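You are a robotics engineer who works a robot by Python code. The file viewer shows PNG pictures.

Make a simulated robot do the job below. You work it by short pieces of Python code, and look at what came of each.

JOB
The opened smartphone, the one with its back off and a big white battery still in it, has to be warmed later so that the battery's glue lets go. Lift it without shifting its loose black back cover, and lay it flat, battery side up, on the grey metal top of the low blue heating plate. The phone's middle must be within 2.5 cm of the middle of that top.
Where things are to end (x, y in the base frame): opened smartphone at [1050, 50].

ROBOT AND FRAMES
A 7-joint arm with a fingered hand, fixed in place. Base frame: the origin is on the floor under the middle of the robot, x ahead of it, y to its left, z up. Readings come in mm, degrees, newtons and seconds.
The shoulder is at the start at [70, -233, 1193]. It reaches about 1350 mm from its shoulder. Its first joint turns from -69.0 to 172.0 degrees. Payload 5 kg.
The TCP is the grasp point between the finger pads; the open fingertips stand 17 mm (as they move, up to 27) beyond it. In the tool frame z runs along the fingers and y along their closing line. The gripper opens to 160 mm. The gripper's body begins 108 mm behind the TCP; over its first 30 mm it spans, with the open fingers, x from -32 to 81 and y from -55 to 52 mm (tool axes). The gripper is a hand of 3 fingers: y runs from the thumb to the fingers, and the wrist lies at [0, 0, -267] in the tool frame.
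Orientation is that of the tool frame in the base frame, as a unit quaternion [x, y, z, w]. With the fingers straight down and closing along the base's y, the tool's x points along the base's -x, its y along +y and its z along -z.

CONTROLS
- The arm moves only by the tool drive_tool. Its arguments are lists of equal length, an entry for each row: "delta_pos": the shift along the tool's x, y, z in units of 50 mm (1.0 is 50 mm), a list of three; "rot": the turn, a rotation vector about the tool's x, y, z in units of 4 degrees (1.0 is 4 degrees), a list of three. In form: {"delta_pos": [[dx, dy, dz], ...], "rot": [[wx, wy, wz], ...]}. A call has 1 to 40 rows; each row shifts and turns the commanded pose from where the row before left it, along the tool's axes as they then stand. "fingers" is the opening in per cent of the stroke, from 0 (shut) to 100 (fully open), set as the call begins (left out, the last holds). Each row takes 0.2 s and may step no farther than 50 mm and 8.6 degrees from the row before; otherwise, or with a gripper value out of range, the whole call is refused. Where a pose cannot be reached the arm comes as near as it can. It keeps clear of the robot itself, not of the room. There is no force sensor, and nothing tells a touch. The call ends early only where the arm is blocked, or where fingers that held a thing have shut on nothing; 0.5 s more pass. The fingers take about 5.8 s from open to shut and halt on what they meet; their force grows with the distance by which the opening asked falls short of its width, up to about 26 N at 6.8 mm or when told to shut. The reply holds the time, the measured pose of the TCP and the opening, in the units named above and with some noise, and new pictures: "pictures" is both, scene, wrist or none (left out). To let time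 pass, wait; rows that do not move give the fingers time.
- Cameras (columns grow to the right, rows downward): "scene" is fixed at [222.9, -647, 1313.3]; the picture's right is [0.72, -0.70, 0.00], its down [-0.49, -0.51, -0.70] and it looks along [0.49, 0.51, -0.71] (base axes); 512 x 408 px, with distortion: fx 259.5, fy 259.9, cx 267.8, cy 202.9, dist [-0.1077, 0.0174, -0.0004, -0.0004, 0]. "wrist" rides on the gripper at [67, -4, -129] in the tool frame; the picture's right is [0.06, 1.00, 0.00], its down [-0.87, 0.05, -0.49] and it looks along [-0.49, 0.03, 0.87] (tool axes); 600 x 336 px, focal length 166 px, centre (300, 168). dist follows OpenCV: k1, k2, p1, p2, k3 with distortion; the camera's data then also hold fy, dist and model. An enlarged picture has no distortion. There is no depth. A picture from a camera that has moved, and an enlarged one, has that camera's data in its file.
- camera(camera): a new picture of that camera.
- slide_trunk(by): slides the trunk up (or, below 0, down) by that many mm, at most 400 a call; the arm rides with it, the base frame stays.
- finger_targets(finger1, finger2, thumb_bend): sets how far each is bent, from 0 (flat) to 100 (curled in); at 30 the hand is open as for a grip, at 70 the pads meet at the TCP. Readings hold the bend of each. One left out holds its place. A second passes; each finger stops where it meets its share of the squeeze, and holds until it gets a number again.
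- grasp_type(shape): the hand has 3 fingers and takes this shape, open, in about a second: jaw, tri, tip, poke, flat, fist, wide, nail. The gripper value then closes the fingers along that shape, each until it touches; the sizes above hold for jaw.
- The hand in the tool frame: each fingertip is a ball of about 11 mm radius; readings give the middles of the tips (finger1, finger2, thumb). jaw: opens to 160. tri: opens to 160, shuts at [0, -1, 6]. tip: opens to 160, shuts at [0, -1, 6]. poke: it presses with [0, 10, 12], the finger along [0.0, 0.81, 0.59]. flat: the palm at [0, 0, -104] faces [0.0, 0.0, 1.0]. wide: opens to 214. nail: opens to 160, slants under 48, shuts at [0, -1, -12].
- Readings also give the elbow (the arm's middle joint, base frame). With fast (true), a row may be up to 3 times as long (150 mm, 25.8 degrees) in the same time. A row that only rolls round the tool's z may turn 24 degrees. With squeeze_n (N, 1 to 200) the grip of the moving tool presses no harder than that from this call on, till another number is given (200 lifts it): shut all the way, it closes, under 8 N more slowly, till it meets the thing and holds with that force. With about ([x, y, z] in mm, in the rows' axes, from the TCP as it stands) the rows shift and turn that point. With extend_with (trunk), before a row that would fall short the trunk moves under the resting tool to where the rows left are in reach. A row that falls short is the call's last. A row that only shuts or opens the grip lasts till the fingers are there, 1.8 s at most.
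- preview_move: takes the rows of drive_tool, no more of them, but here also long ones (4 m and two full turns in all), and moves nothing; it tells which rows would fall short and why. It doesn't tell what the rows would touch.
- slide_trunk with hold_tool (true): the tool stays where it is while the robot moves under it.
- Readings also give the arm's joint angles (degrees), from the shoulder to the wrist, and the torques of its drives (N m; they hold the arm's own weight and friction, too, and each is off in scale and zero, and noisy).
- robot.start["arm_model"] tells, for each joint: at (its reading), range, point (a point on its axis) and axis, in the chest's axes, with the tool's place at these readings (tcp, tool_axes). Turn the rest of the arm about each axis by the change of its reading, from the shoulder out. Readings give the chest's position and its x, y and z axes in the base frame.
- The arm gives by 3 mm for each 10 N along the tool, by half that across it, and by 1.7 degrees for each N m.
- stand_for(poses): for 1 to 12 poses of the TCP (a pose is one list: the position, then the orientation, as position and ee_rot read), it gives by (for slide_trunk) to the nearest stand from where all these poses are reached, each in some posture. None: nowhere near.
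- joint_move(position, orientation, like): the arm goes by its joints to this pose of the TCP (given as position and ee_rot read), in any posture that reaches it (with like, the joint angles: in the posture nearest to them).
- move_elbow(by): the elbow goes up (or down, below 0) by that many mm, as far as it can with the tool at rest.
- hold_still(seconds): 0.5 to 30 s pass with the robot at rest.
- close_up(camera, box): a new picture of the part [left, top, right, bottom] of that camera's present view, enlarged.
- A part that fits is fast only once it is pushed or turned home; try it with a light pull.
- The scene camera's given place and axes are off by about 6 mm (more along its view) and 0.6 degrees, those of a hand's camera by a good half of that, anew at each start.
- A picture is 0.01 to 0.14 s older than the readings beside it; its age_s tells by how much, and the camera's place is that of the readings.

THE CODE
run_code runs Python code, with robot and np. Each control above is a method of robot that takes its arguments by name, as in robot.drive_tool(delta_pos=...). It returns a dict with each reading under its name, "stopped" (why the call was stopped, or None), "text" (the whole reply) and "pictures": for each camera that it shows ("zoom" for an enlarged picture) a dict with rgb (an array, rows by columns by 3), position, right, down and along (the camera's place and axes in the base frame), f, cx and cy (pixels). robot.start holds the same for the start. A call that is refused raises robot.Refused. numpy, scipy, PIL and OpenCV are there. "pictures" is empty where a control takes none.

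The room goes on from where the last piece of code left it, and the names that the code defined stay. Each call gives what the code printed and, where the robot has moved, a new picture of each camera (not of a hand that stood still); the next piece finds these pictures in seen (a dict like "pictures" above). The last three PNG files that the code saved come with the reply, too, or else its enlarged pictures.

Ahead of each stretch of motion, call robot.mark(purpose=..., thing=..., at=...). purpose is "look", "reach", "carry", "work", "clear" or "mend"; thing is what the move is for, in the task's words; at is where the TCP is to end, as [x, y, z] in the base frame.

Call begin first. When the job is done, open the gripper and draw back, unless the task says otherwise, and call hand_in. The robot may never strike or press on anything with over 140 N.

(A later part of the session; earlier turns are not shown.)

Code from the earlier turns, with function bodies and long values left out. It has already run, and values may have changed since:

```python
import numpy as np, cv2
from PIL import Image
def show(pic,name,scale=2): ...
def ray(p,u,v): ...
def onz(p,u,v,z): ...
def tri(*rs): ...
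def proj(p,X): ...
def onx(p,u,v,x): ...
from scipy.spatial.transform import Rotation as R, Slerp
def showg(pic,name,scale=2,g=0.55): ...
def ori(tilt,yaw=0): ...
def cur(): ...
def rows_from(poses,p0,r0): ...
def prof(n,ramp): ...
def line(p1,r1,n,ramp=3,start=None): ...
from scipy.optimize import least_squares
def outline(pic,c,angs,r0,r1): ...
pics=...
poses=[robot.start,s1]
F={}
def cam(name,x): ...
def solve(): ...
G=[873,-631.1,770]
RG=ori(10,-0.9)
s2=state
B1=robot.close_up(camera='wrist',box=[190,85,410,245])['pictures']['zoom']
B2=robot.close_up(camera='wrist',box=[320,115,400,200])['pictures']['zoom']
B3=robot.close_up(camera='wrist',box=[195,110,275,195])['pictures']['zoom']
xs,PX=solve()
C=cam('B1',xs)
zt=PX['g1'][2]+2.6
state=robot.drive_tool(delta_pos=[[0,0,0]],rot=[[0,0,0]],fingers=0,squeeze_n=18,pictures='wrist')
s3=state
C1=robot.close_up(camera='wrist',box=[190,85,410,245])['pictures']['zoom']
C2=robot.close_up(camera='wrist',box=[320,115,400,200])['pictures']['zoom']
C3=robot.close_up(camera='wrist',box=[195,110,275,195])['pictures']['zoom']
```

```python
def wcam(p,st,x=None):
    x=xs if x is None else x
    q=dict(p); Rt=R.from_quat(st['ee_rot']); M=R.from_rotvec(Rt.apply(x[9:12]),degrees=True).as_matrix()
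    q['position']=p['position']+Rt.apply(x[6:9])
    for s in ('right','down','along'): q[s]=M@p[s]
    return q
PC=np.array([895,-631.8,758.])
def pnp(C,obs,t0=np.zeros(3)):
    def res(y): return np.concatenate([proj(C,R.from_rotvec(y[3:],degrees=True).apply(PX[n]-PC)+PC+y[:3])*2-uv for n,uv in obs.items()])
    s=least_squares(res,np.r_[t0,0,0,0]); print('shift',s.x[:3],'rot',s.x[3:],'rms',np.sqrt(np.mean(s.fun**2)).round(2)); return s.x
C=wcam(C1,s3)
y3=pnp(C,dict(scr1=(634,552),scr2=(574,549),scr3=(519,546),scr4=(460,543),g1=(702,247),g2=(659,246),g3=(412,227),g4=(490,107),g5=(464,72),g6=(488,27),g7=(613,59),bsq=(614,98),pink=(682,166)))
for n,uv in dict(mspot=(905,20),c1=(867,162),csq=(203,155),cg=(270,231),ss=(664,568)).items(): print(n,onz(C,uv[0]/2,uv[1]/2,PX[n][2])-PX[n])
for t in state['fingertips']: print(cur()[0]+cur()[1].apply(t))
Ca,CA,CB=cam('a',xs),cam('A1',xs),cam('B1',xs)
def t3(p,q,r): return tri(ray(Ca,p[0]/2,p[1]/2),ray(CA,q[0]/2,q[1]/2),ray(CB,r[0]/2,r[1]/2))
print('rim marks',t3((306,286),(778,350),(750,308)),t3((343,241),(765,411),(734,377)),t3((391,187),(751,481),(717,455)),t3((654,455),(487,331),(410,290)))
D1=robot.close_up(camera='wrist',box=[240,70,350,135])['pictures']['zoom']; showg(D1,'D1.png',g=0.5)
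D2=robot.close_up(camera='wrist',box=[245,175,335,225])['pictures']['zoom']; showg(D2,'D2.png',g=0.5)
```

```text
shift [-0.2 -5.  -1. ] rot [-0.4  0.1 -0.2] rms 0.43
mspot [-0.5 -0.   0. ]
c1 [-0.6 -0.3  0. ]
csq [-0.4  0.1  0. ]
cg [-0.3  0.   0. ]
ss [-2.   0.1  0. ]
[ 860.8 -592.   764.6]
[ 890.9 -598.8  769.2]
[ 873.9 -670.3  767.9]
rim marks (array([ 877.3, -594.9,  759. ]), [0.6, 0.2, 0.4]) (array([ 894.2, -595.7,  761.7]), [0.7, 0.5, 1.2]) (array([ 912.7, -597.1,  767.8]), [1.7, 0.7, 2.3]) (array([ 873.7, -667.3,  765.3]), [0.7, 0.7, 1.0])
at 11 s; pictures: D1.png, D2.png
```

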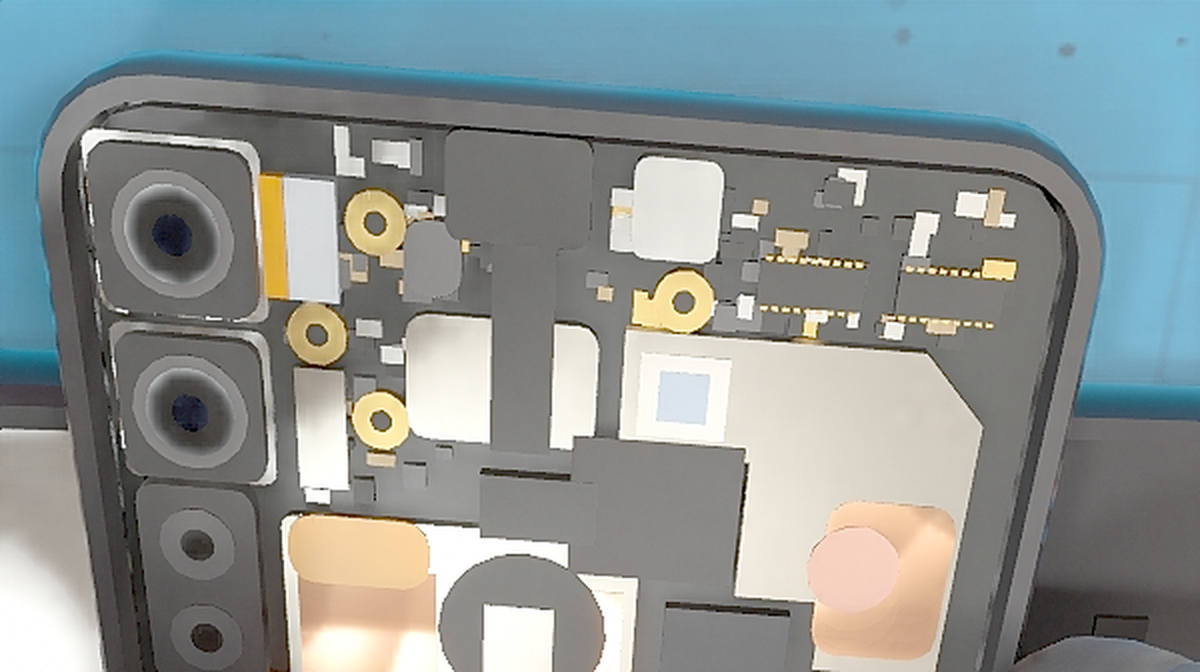

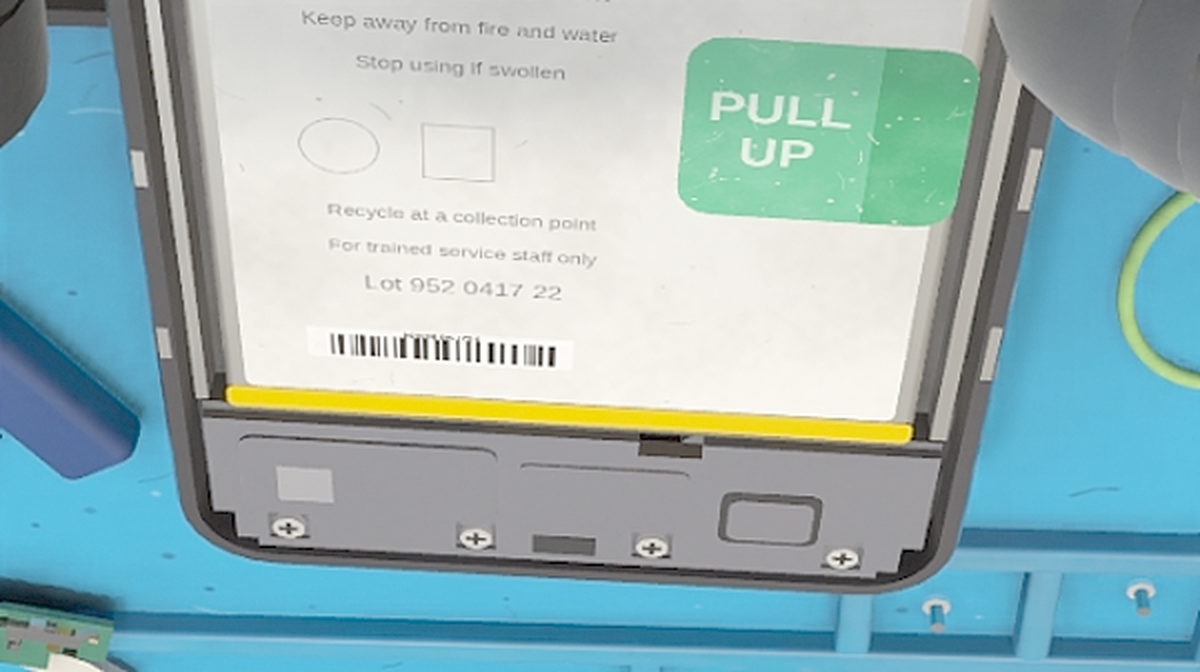

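```python
RG=ori(5,-1.1); G2=[871,-635.6,774]
robot.mark(purpose='mend',thing='opened smartphone',at=G2)
p0,r0=np.array(s2['position']),R.from_quat(s2['ee_rot'])
sl=Slerp([0,1],R.concatenate([r0,RG])); up=p0+[0,0,4.2]
ps=[(p0+[0,0,2.5],r0),(up,r0)]+[(up+(np.array(G2)-up)*s,sl(s)) for s in (.08,.3,.6,.88,1)]
state=robot.drive_tool(**rows_from(ps,p0,r0),fingers=54,pictures='wrist'); print(state['text']); s4=state
E1=robot.close_up(camera='wrist',box=[190,85,410,245])['pictures']['zoom']; showg(E1,'E1.png',g=0.7)
```

```text
time: 12.5
position: [871.5, -636.3, 775.7]
ee_rot: [0.007, 0.999, 0.0, 0.043]
gripper_width: 86.6
shape: jaw
bend: [48.0, 49.0, 48.0]
fingertips: [[14.8, 54.3, 6.5], [-15.3, 53.1, 5.2], [-0.2, -56.3, 4.5]]
joint angles: [103.5, 53.5, -122.6, 71.1, -66.9, 12.6, 19.7]
joint torques: [43.78, -9.1, 19.53, -10.62, -0.14, -0.56, 0.31]
elbow: [423.2, -667.5, 1258.9]
joints allow a turn about the tool's z of: [160.0, -200.0]
trunk travel left (down, up): [-583.0, 357.0]
chest position: [6.2, -6.6, 1192.4]
chest axes: [[1.0, 0.0, -0.0045], [0.0, 1.0, 0.0057], [0.0045, -0.0057, 1.0]]
at 12 s; pictures: scene, wrist, E1.png
```

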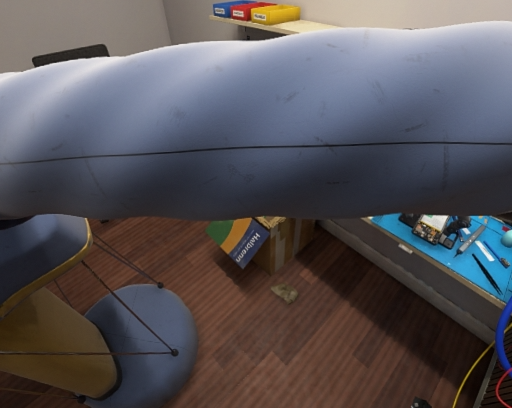

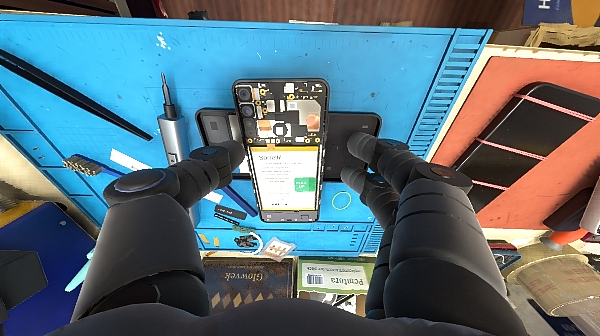

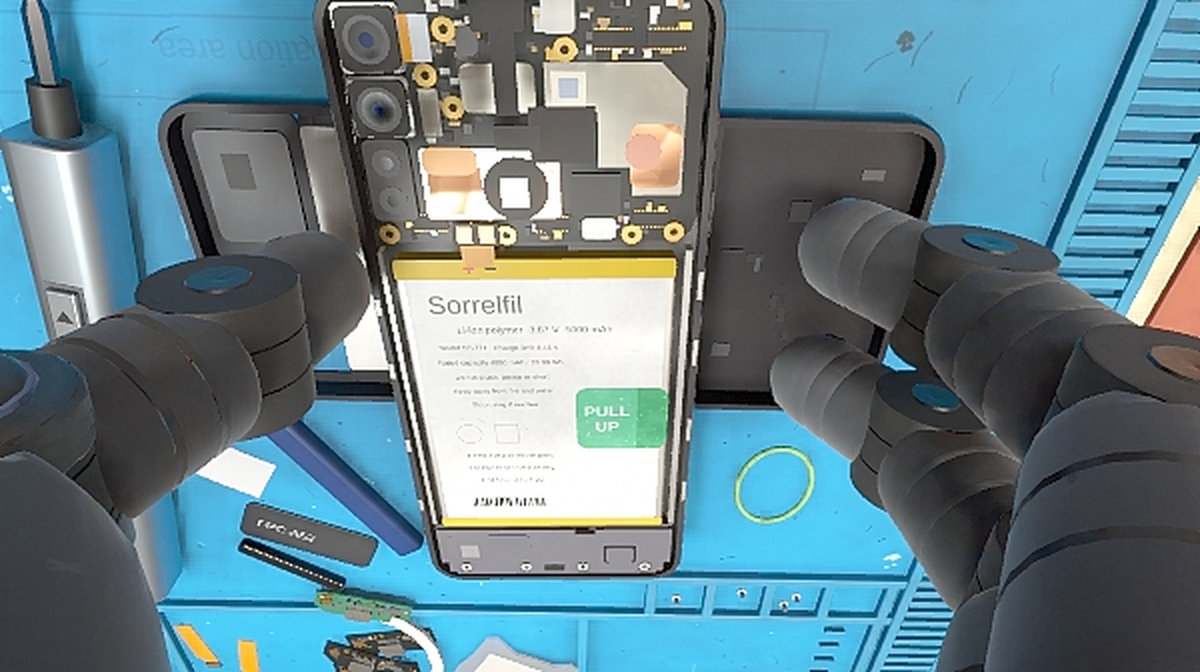

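```python
C=wcam(E1,s4)
y4=pnp(C,dict(scr1=(644,567),scr2=(583,566),scr3=(526,566),scr4=(466,566),g1=(673,232),g2=(631,234),g3=(389,233),g4=(452,107),g5=(424,75),g6=(443,28),g7=(564,49),bsq=(569,88),pink=(643,152)))
for n,uv in dict(mspot=(906,40),c1=(873,175),c3=(720,350),csq=(238,171),ss=(676,598),ring=(775,485)).items(): print(n,onz(C,uv[0]/2,uv[1]/2,PX[n][2])-PX[n])
for t in state['fingertips']: print(cur()[0]+cur()[1].apply(t))
zt=760+y4[2]
print([onz(C,u/2,v/2,zt) for u,v in [(316,40),(372,280),(428,550),(725,30),(708,240),(680,550)]])
S4=robot.close_up(camera='scene',box=[394,205,462,254])['pictures']['zoom']; showg(S4,'S4.png')
```

```text
shift [ -2.8 -13.1  -0.4] rot [0.5 0.2 4.6] rms 0.48
mspot [-0.1 -0.1  0. ]
c1 [-0.2 -0.5  0. ]
c3 [ -3.2 -18.1   0. ]
csq [ 0.1 -0.   0. ]
ss [-1.1 -0.2  0. ]
ring [-0.5  0.1  0. ]
[ 858.1 -581.8  768. ]
[ 887.9 -583.4  771.9]
[ 871.3 -692.6  771.2]
[array([ 824.5, -686.4,  759.6]), array([ 873.8, -682.7,  759.6]), array([ 963.7, -677.9,  759.6]), array([ 818.8, -612.5,  759.6]), array([ 860.1, -609.7,  759.6]), array([ 959.5, -604. ,  759.6])]
at 12 s; pictures: S4.png
```

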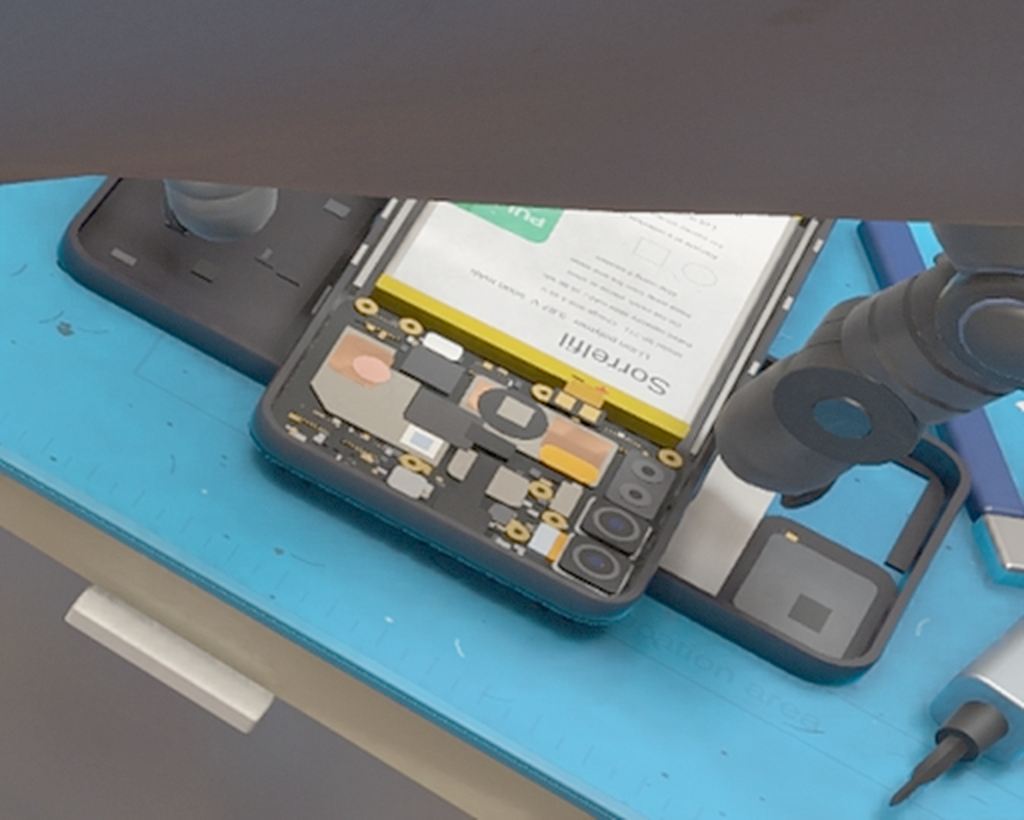

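```python
def scam(p):
    pics['_']=(p,'S'); q=cam('_',xs); pics.pop('_'); return q
def overlay(pic,C,st,name,g=.5,extra=[]):
    im=cv2.resize((255*(pic['rgb']/255.)**g).astype(np.uint8),None,fx=2,fy=2,interpolation=cv2.INTER_CUBIC)
    for t in st['fingertips']:
        P=np.array(st['position'])+R.from_quat(st['ee_rot']).apply(t); d=P-C['position']; d/=np.linalg.norm(d)
        e=np.cross(d,[0,1,0]); e/=np.linalg.norm(e); f=np.cross(d,e)
        for th in np.arange(0,6.28,.2):
            u=proj(C,P+11*(e*np.cos(th)+f*np.sin(th)))*2; cv2.circle(im,(int(u[0]),int(u[1])),1,(255,0,0),-1)
    for P in extra:
        u=proj(C,P)*2; cv2.circle(im,(int(u[0]),int(u[1])),2,(0,255,0),-1)
    Image.fromarray(im).save(name)
def mv(y,P): return R.from_rotvec(y[3:],degrees=True).apply(P-PC)+PC+y[:3]
S5=robot.close_up(camera='scene',box=[424,212,460,246])['pictures']['zoom']
ex=[mv(y4,PX[n]) for n in ('g1','g2','g3','g4','g5','g6','g7')]+[PX['csq'],PX['cg'],PX['c1']]
overlay(S5,scam(S5),s4,'S5.png',extra=ex); overlay(S4,scam(S4),s4,'S4.png',extra=ex); overlay(E1,wcam(E1,s4),s4,'E1.png',extra=ex)
```

```text
at 12 s; pictures: S5.png, S4.png, E1.png
```

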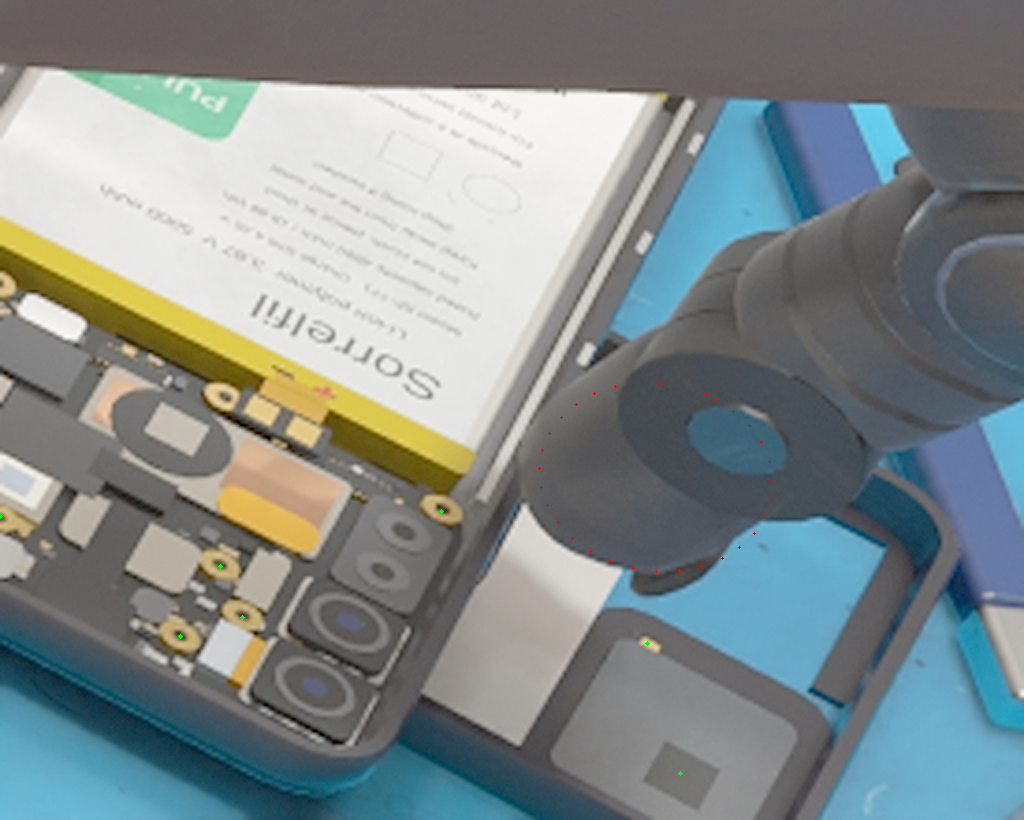

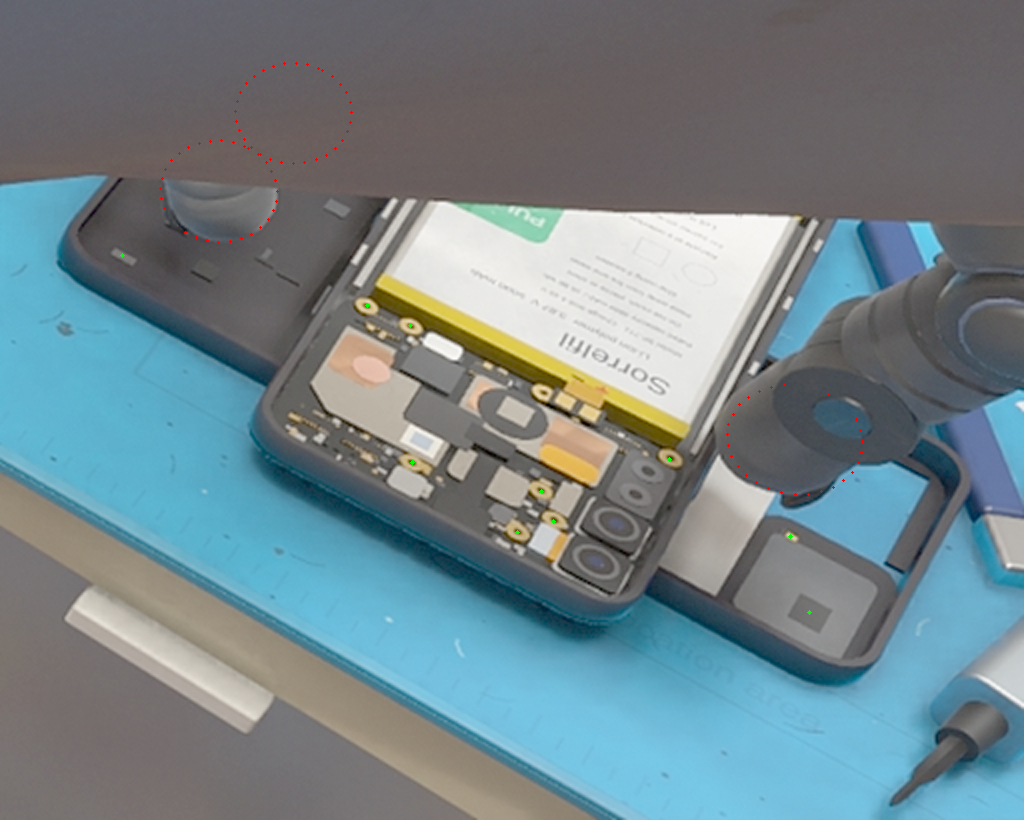

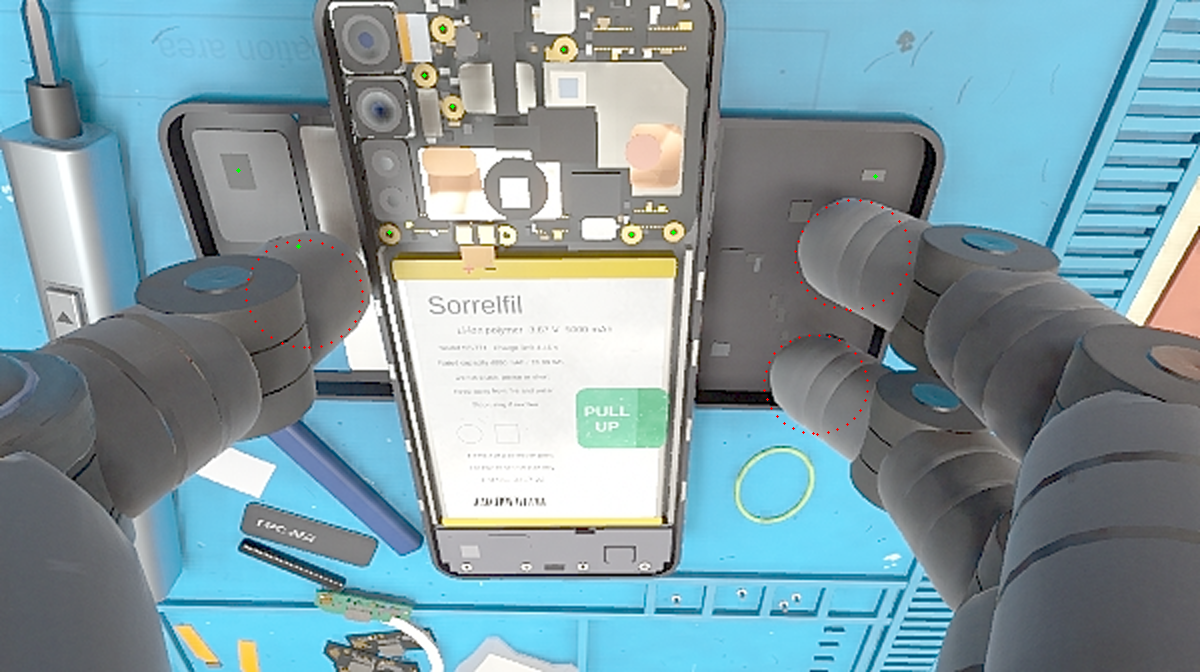

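```python
RG=ori(5,3.5); G3=np.array([869.7,-645.6,765.4])
robot.mark(purpose='mend',thing='opened smartphone',at=G3.tolist())
p0,r0=cur(); sl=Slerp([0,1],R.concatenate([r0,RG]))
ps=[(p0+(G3-p0)*np.array([s,s,t]),sl(s)) for s,t in [(.25,.03),(.62,.2),(.9,.5),(1,.8),(1,1)]]
state=robot.drive_tool(**rows_from(ps,p0,r0),pictures='wrist'); print(state['text']); s5=state
for t in state['fingertips']: print(cur()[0]+cur()[1].apply(t))
F1=robot.close_up(camera='wrist',box=[190,85,410,245])['pictures']['zoom']; overlay(F1,wcam(F1,s5),s5,'F1.png',g=.7,extra=ex)
S6=robot.close_up(camera='scene',box=[400,205,462,250])['pictures']['zoom']; overlay(S6,scam(S6),s5,'S6.png',extra=ex)
```

```text
time: 13.8
position: [870.2, -645.6, 764.9]
ee_rot: [-0.027, 0.999, 0.003, 0.043]
gripper_width: 86.6
shape: jaw
bend: [48.0, 49.0, 48.0]
fingertips: [[14.8, 54.3, 6.5], [-15.3, 53.1, 5.2], [-0.2, -56.3, 4.5]]
joint angles: [102.9, 53.7, -123.2, 70.1, -65.9, 13.3, 14.9]
joint torques: [43.67, -7.91, 20.9, -10.68, -0.44, -0.41, 0.22]
elbow: [424.7, -667.8, 1253.3]
joints allow a turn about the tool's z of: [160.0, -190.0]
trunk travel left (down, up): [-583.0, 357.0]
chest position: [6.4, -6.5, 1192.4]
chest axes: [[1.0, 0.0, -0.0047], [0.0, 1.0, 0.0056], [0.0047, -0.0056, 1.0]]
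[ 853.1 -592.1  757.4]
[ 883.  -591.7  761.2]
[ 873.8 -701.8  760.2]
at 14 s; pictures: scene, wrist, F1.png, S6.png
```

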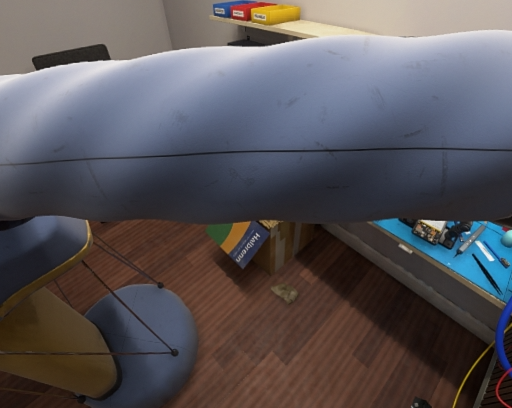

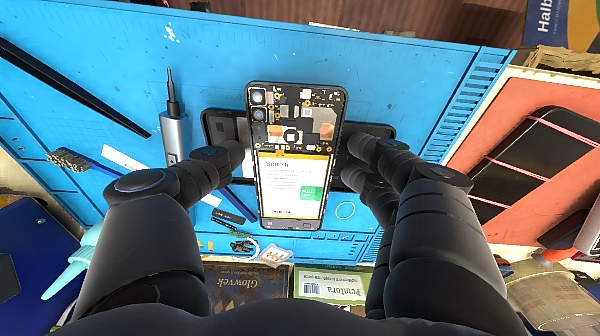

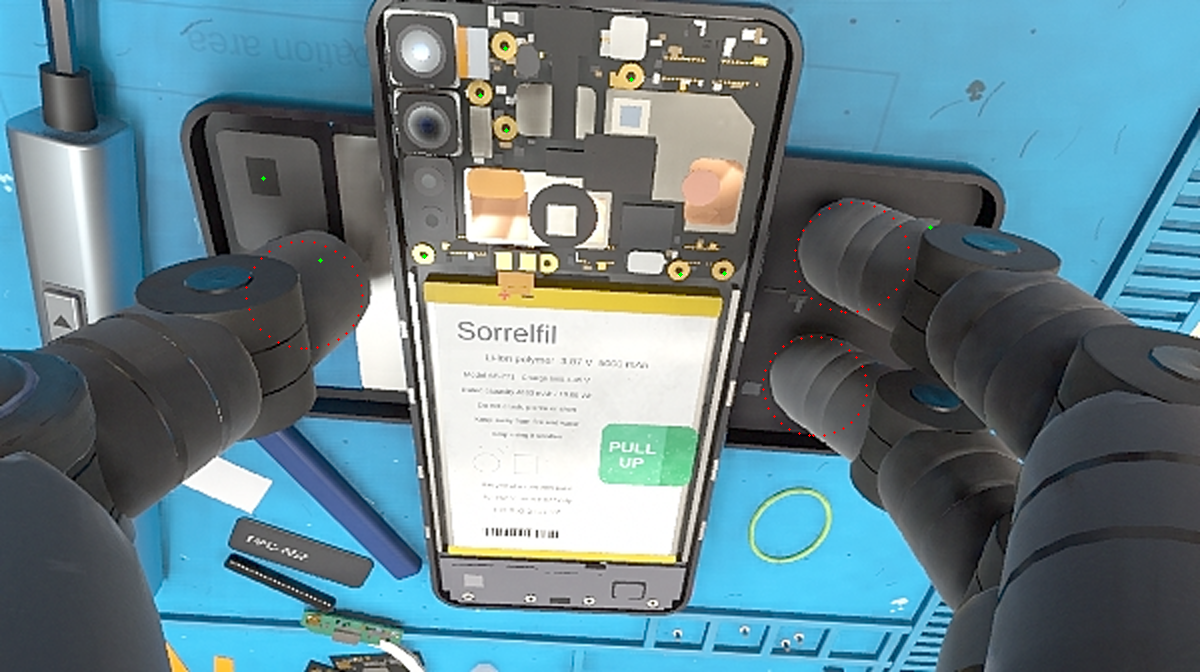

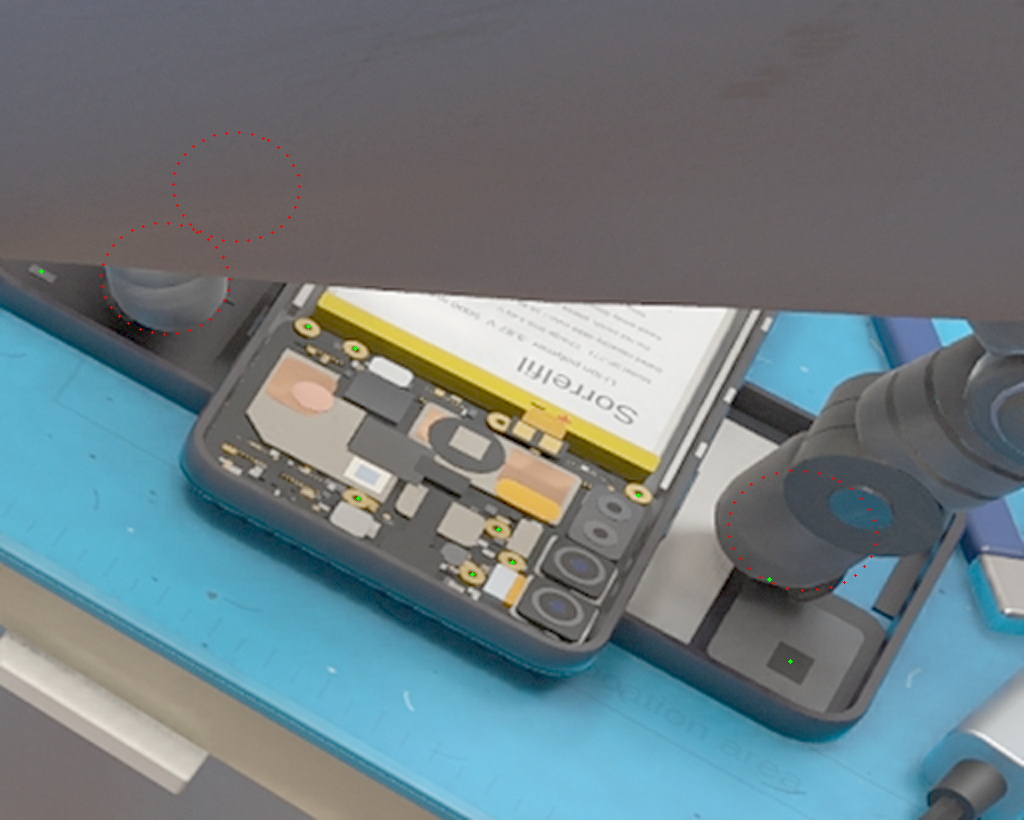

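```python
robot.mark(purpose='reach',thing='opened smartphone',at=G3.tolist())
state=robot.drive_tool(delta_pos=[[0,0,0]],rot=[[0,0,0]],fingers=0,squeeze_n=18,pictures='wrist'); print(state['text']); s6=state
for t in state['fingertips']: print(cur()[0]+cur()[1].apply(t))
H1=robot.close_up(camera='wrist',box=[190,85,410,245])['pictures']['zoom']; overlay(H1,wcam(H1,s6),s6,'H1.png',g=.7,extra=ex)
S7=robot.close_up(camera='scene',box=[400,205,462,250])['pictures']['zoom']; overlay(S7,scam(S7),s6,'S7.png',extra=ex)
```

```text
time: 15.3
position: [869.9, -645.9, 765.0]
ee_rot: [-0.027, 0.999, 0.002, 0.043]
gripper_width: 68.8
shape: jaw
bend: [53.0, 53.0, 53.0]
fingertips: [[14.3, 45.7, 5.9], [-14.8, 45.0, 6.1], [0.7, -46.9, 4.5]]
joint angles: [102.9, 53.7, -123.2, 70.1, -65.9, 13.3, 14.9]
joint torques: [42.68, -7.34, 18.86, -10.01, -0.22, -0.61, 0.27]
elbow: [424.7, -667.8, 1253.3]
joints allow a turn about the tool's z of: [160.0, -190.0]
trunk travel left (down, up): [-583.0, 357.0]
chest position: [6.1, -6.5, 1192.4]
chest axes: [[1.0, 0.0, -0.0044], [0.0001, 1.0, 0.0056], [0.0044, -0.0056, 1.0]]
[ 853.7 -601.   758. ]
[ 882.7 -600.1  760.3]
[ 872.1 -692.7  760.4]
at 15 s; pictures: scene, wrist, H1.png, S7.png
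```

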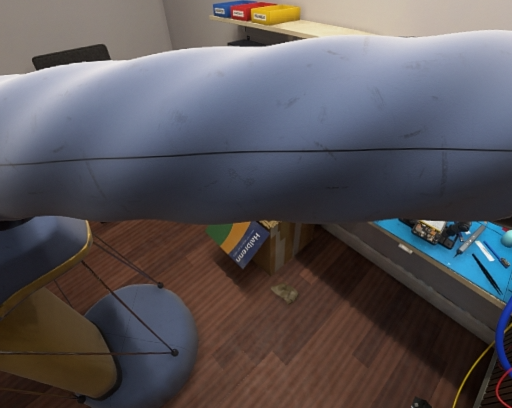

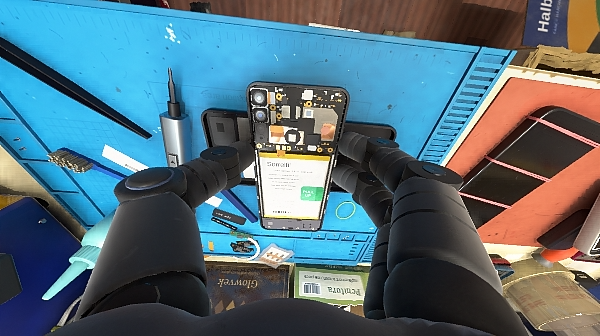

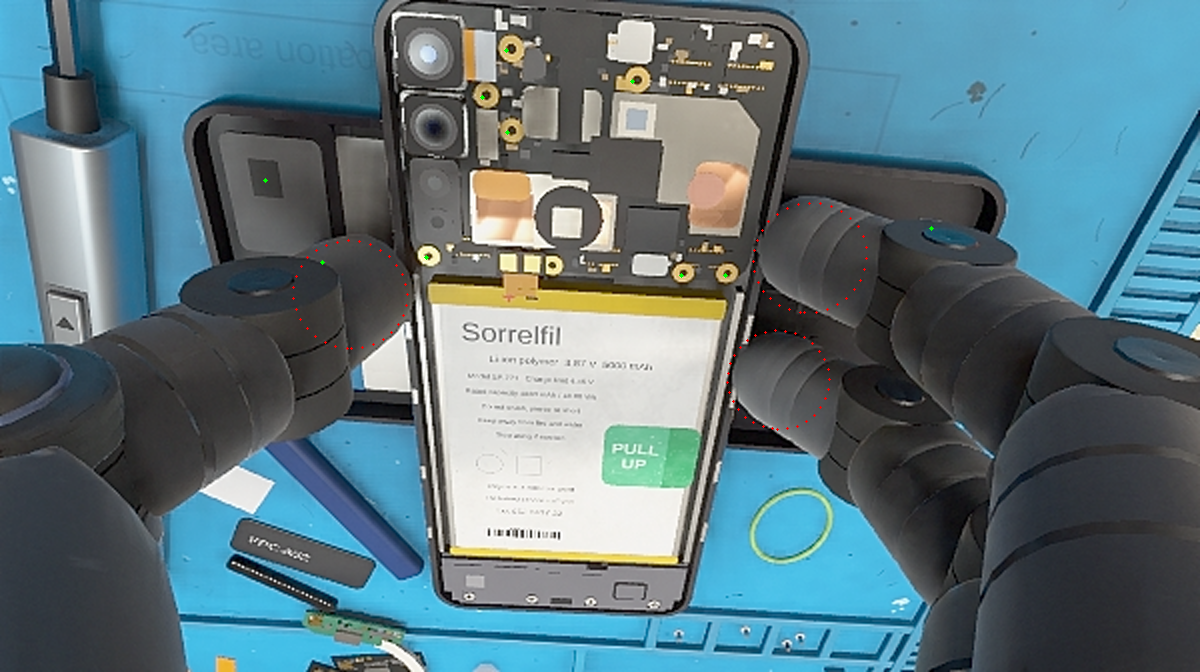

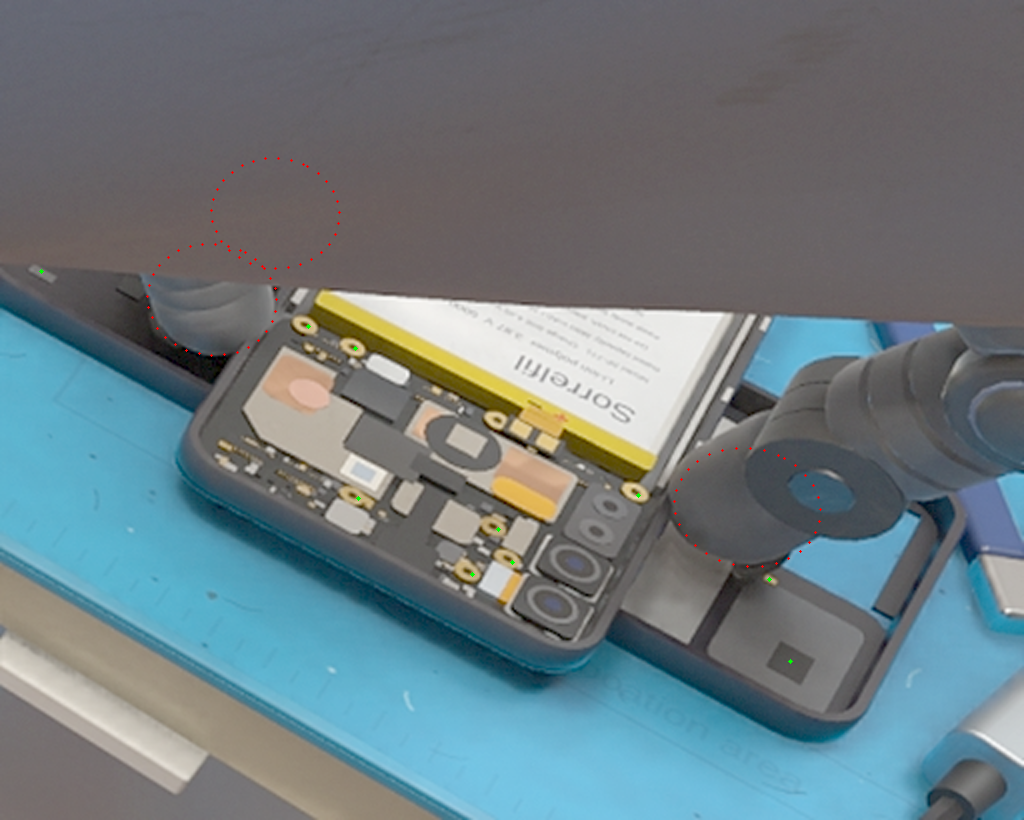

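```python
p0,r0=cur(); L=p0+[0,0,22]
robot.mark(purpose='carry',thing='opened smartphone',at=L.tolist())
state=robot.drive_tool(**rows_from([(p0+[0,0,z],r0) for z in (2,6,12,18,22)],p0,r0),pictures='wrist'); print(state['text']); s7=state
J1=robot.close_up(camera='wrist',box=[190,85,410,245])['pictures']['zoom']; overlay(J1,wcam(J1,s7),s7,'J1.png',g=.7,extra=ex[-3:])
S8=robot.close_up(camera='scene',box=[400,205,462,250])['pictures']['zoom']; overlay(S8,scam(S8),s7,'S8.png',extra=ex[-3:])
```

```text
time: 16.8
position: [869.1, -644.8, 785.6]
ee_rot: [-0.027, 0.999, 0.002, 0.043]
gripper_width: 38.6
shape: jaw
bend: [64.0, 64.0, 61.0]
fingertips: [[14.8, 23.7, 3.0], [-14.8, 24.4, 4.4], [0.1, -23.3, 0.4]]
joint angles: [104.4, 54.0, -122.8, 70.6, -67.7, 13.3, 14.6]
joint torques: [44.02, -9.69, 20.37, -10.68, -0.31, -0.4, 0.19]
elbow: [417.9, -669.3, 1263.8]
joints allow a turn about the tool's z of: [160.0, -190.0]
trunk travel left (down, up): [-584.0, 356.0]
chest position: [6.2, -6.6, 1192.4]
chest axes: [[1.0, 0.0, -0.0045], [0.0, 1.0, 0.0057], [0.0045, -0.0057, 1.0]]
stopped in row 5: the held thing left the tool; the commanded pose is now the measured one
at 17 s; pictures: scene, wrist, J1.png, S8.png
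```

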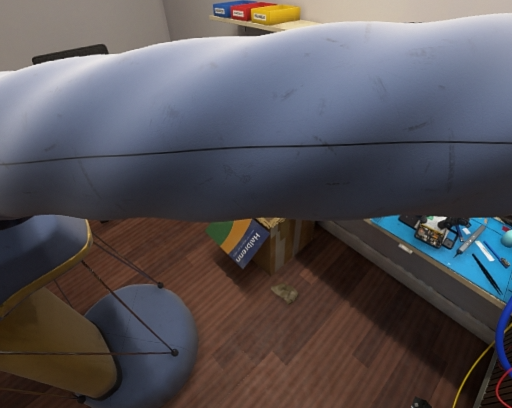

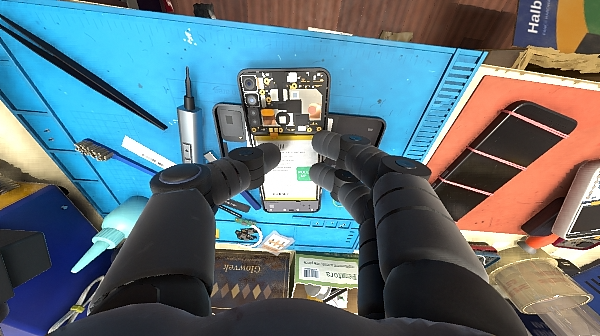

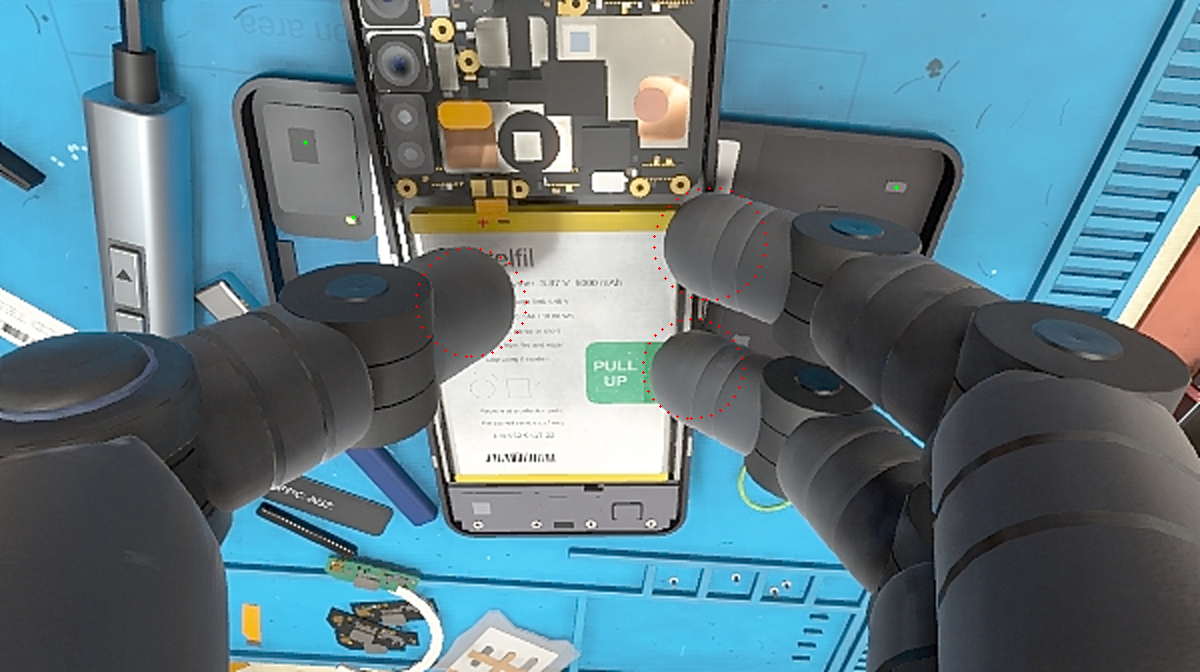

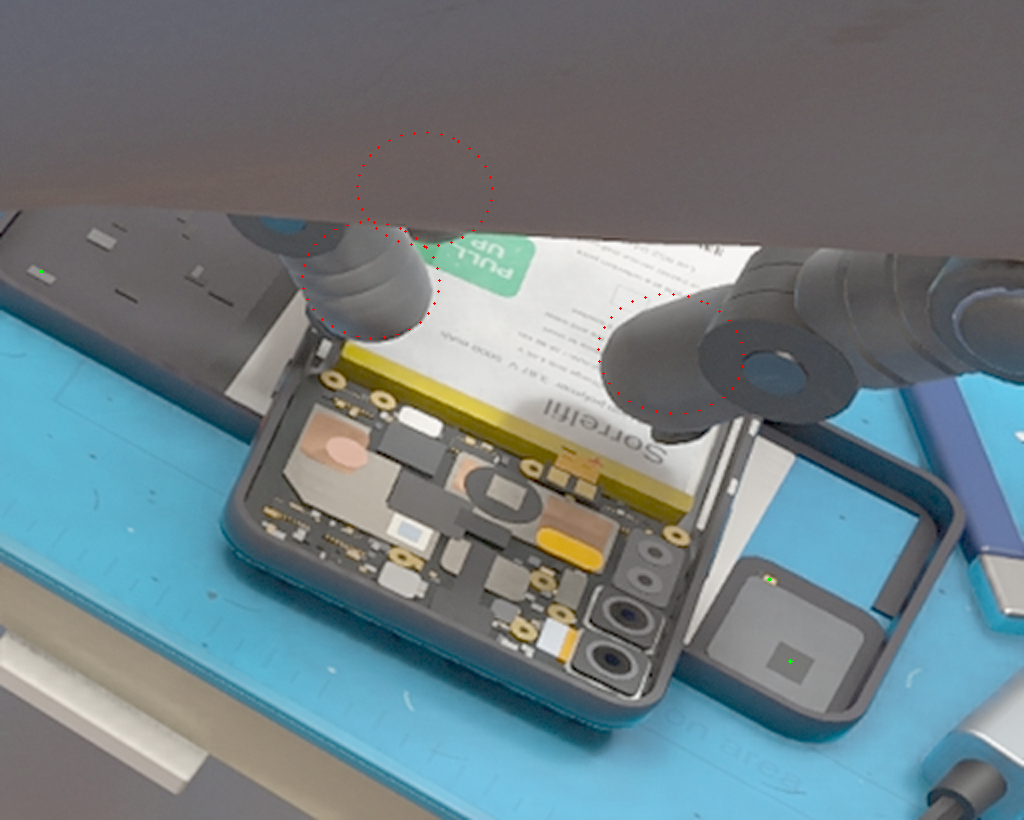

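```python
C=wcam(J1,s7)
y7=pnp(C,dict(scr1=(651,524),scr2=(591,524),scr3=(536,524),scr4=(478,524),g1=(680,185),g2=(640,187),g3=(406,188),g4=(468,62),g5=(442,29),bsq=(579,42),pink=(651,104)))
y7s=pnp(scam(S8),dict(g1=(332,379),g2=(383,399),g3=(677,535),g4=(543,580),g5=(561,614),g6=(523,629),g7=(402,557),bsq=(409,531),pink=(347,452)))
r_=robot.camera(camera='wrist'); print(r_['text'])
K1=robot.close_up(camera='wrist',box=[225,125,380,200])['pictures']['zoom']; showg(K1,'K1.png',g=.6)
K2=robot.close_up(camera='scene',box=[410,210,462,240])['pictures']['zoom']; showg(K2,'K2.png',g=.5)
overlay(C1,wcam(C1,s3),s3,'C1.png',g=.6)
```

```text
shift [-10.  -20.    0.6] rot [0.3 0.2 8.7] rms 0.43
shift [ -9.3 -19.5  -1.1] rot [-0.3 -0.2  8.6] rms 0.46
taken
at 18 s; pictures: K1.png, K2.png, C1.png
```

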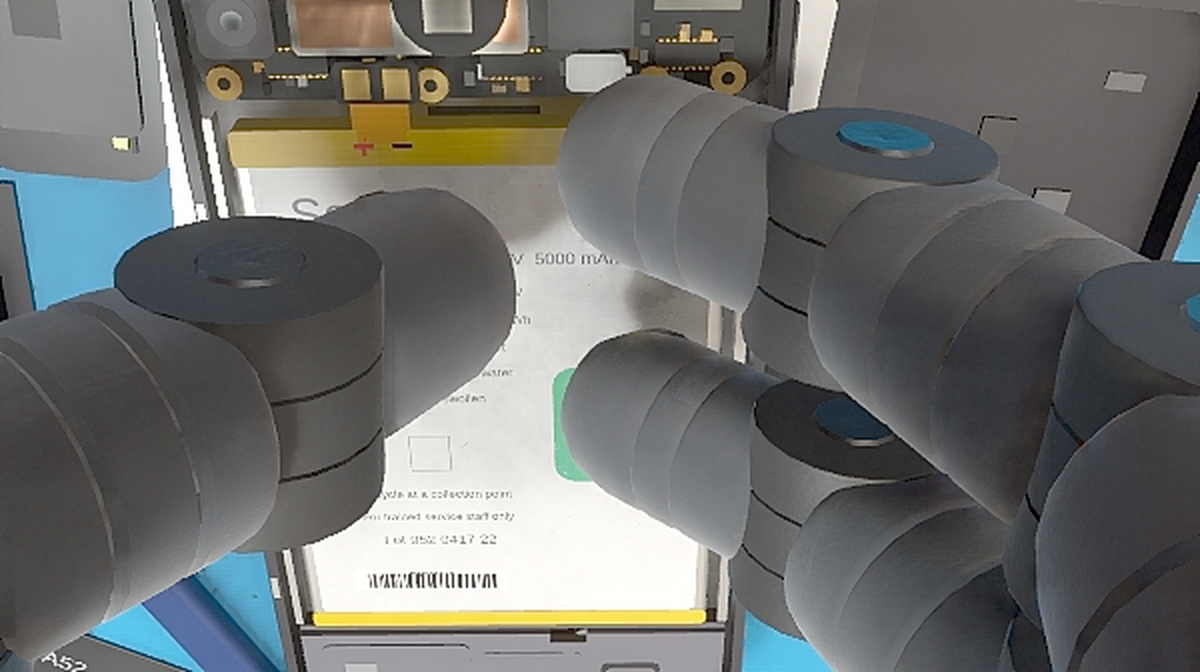

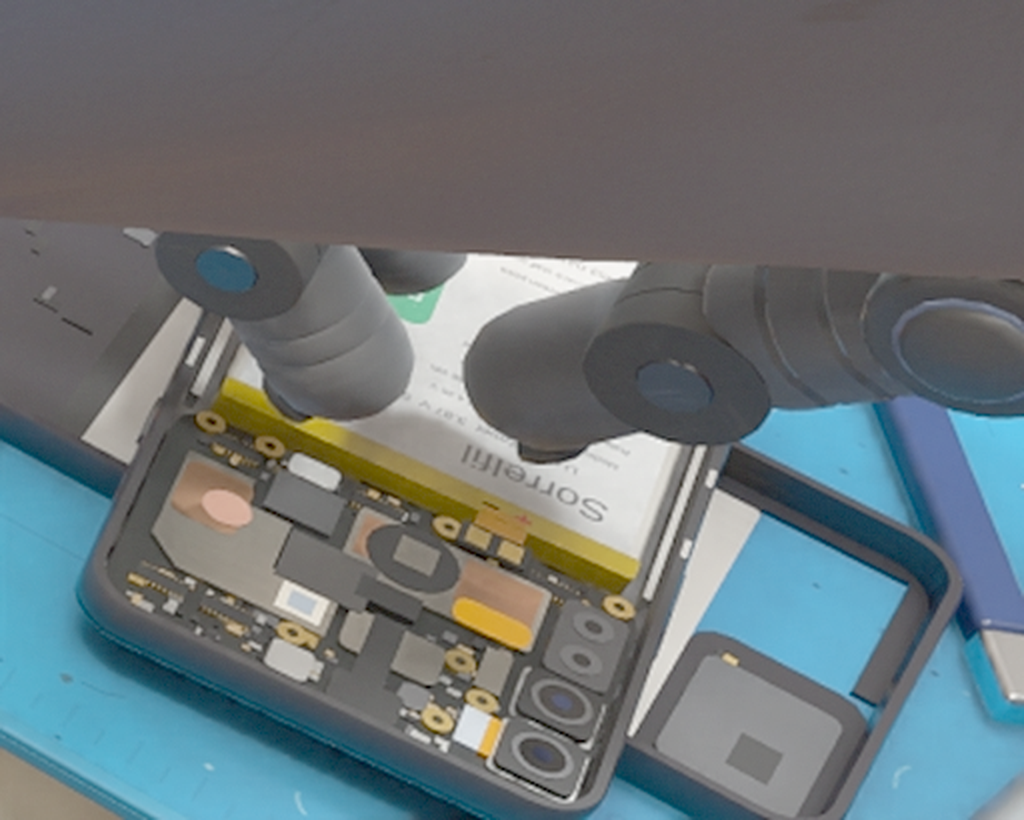

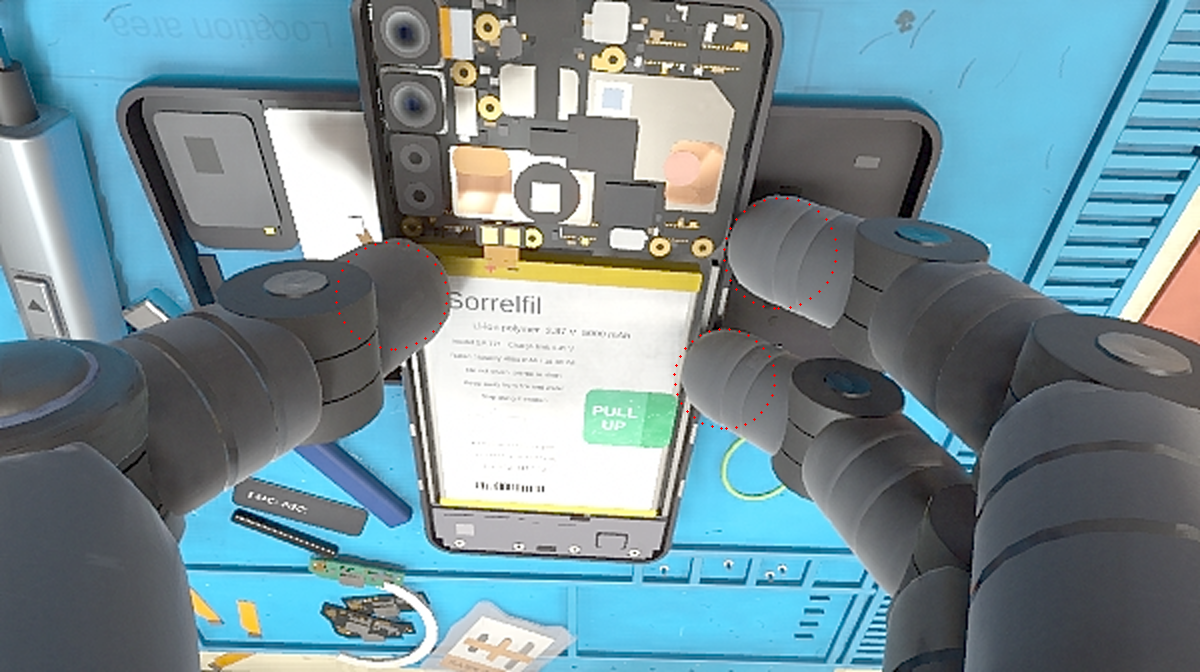

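```python
ym=(y7+y7s)/2; ym[2]=0; ym[3:5]=0
mid=mv(ym,np.array([895.5,-632.0,758])); yaw=-0.9+ym[5]; print(mid,yaw)
RG=ori(0,yaw); G4=np.r_[mid[:2],782]+RG.apply([0,0.6,0])
robot.mark(purpose='mend',thing='opened smartphone',at=G4.tolist())
state=robot.drive_tool(**line(G4,RG,13,3),fingers=52,pictures='wrist'); print(state['text']); s8=state
ex=[mv(ym,PX[n]) for n in ('g1','g2','g3','g4','g5','g6','g7','scr1','scr4')]+[PX['csq'],PX['cg'],PX['c1']]
L1=robot.close_up(camera='wrist',box=[190,85,410,245])['pictures']['zoom']; overlay(L1,wcam(L1,s8),s8,'L1.png',g=.7,extra=ex)
S9=robot.close_up(camera='scene',box=[400,195,462,250])['pictures']['zoom']; overlay(S9,scam(S9),s8,'S9.png',extra=ex)
```

```text
[ 885.9 -651.7  758. ] 7.74924566126146
time: 21.0
position: [886.8, -651.5, 783.0]
ee_rot: [-0.066, 0.998, 0.001, 0.001]
gripper_width: 82.8
shape: jaw
bend: [49.0, 49.0, 49.0]
fingertips: [[15.4, 51.7, 6.2], [-14.3, 51.8, 6.7], [-0.5, -52.7, 5.1]]
joint angles: [102.9, 48.0, -125.2, 60.9, -71.2, 19.4, 6.0]
joint torques: [47.92, -8.53, 17.98, -11.63, -0.37, -0.57, 0.36]
elbow: [463.2, -631.0, 1259.1]
joints allow a turn about the tool's z of: [170.0, -180.0]
trunk travel left (down, up): [-584.0, 356.0]
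chest position: [6.7, -6.5, 1192.4]
chest axes: [[1.0, 0.0, -0.0049], [0.0001, 1.0, 0.0056], [0.0049, -0.0056, 1.0]]
at 21 s; pictures: scene, wrist, L1.png, S9.png
```

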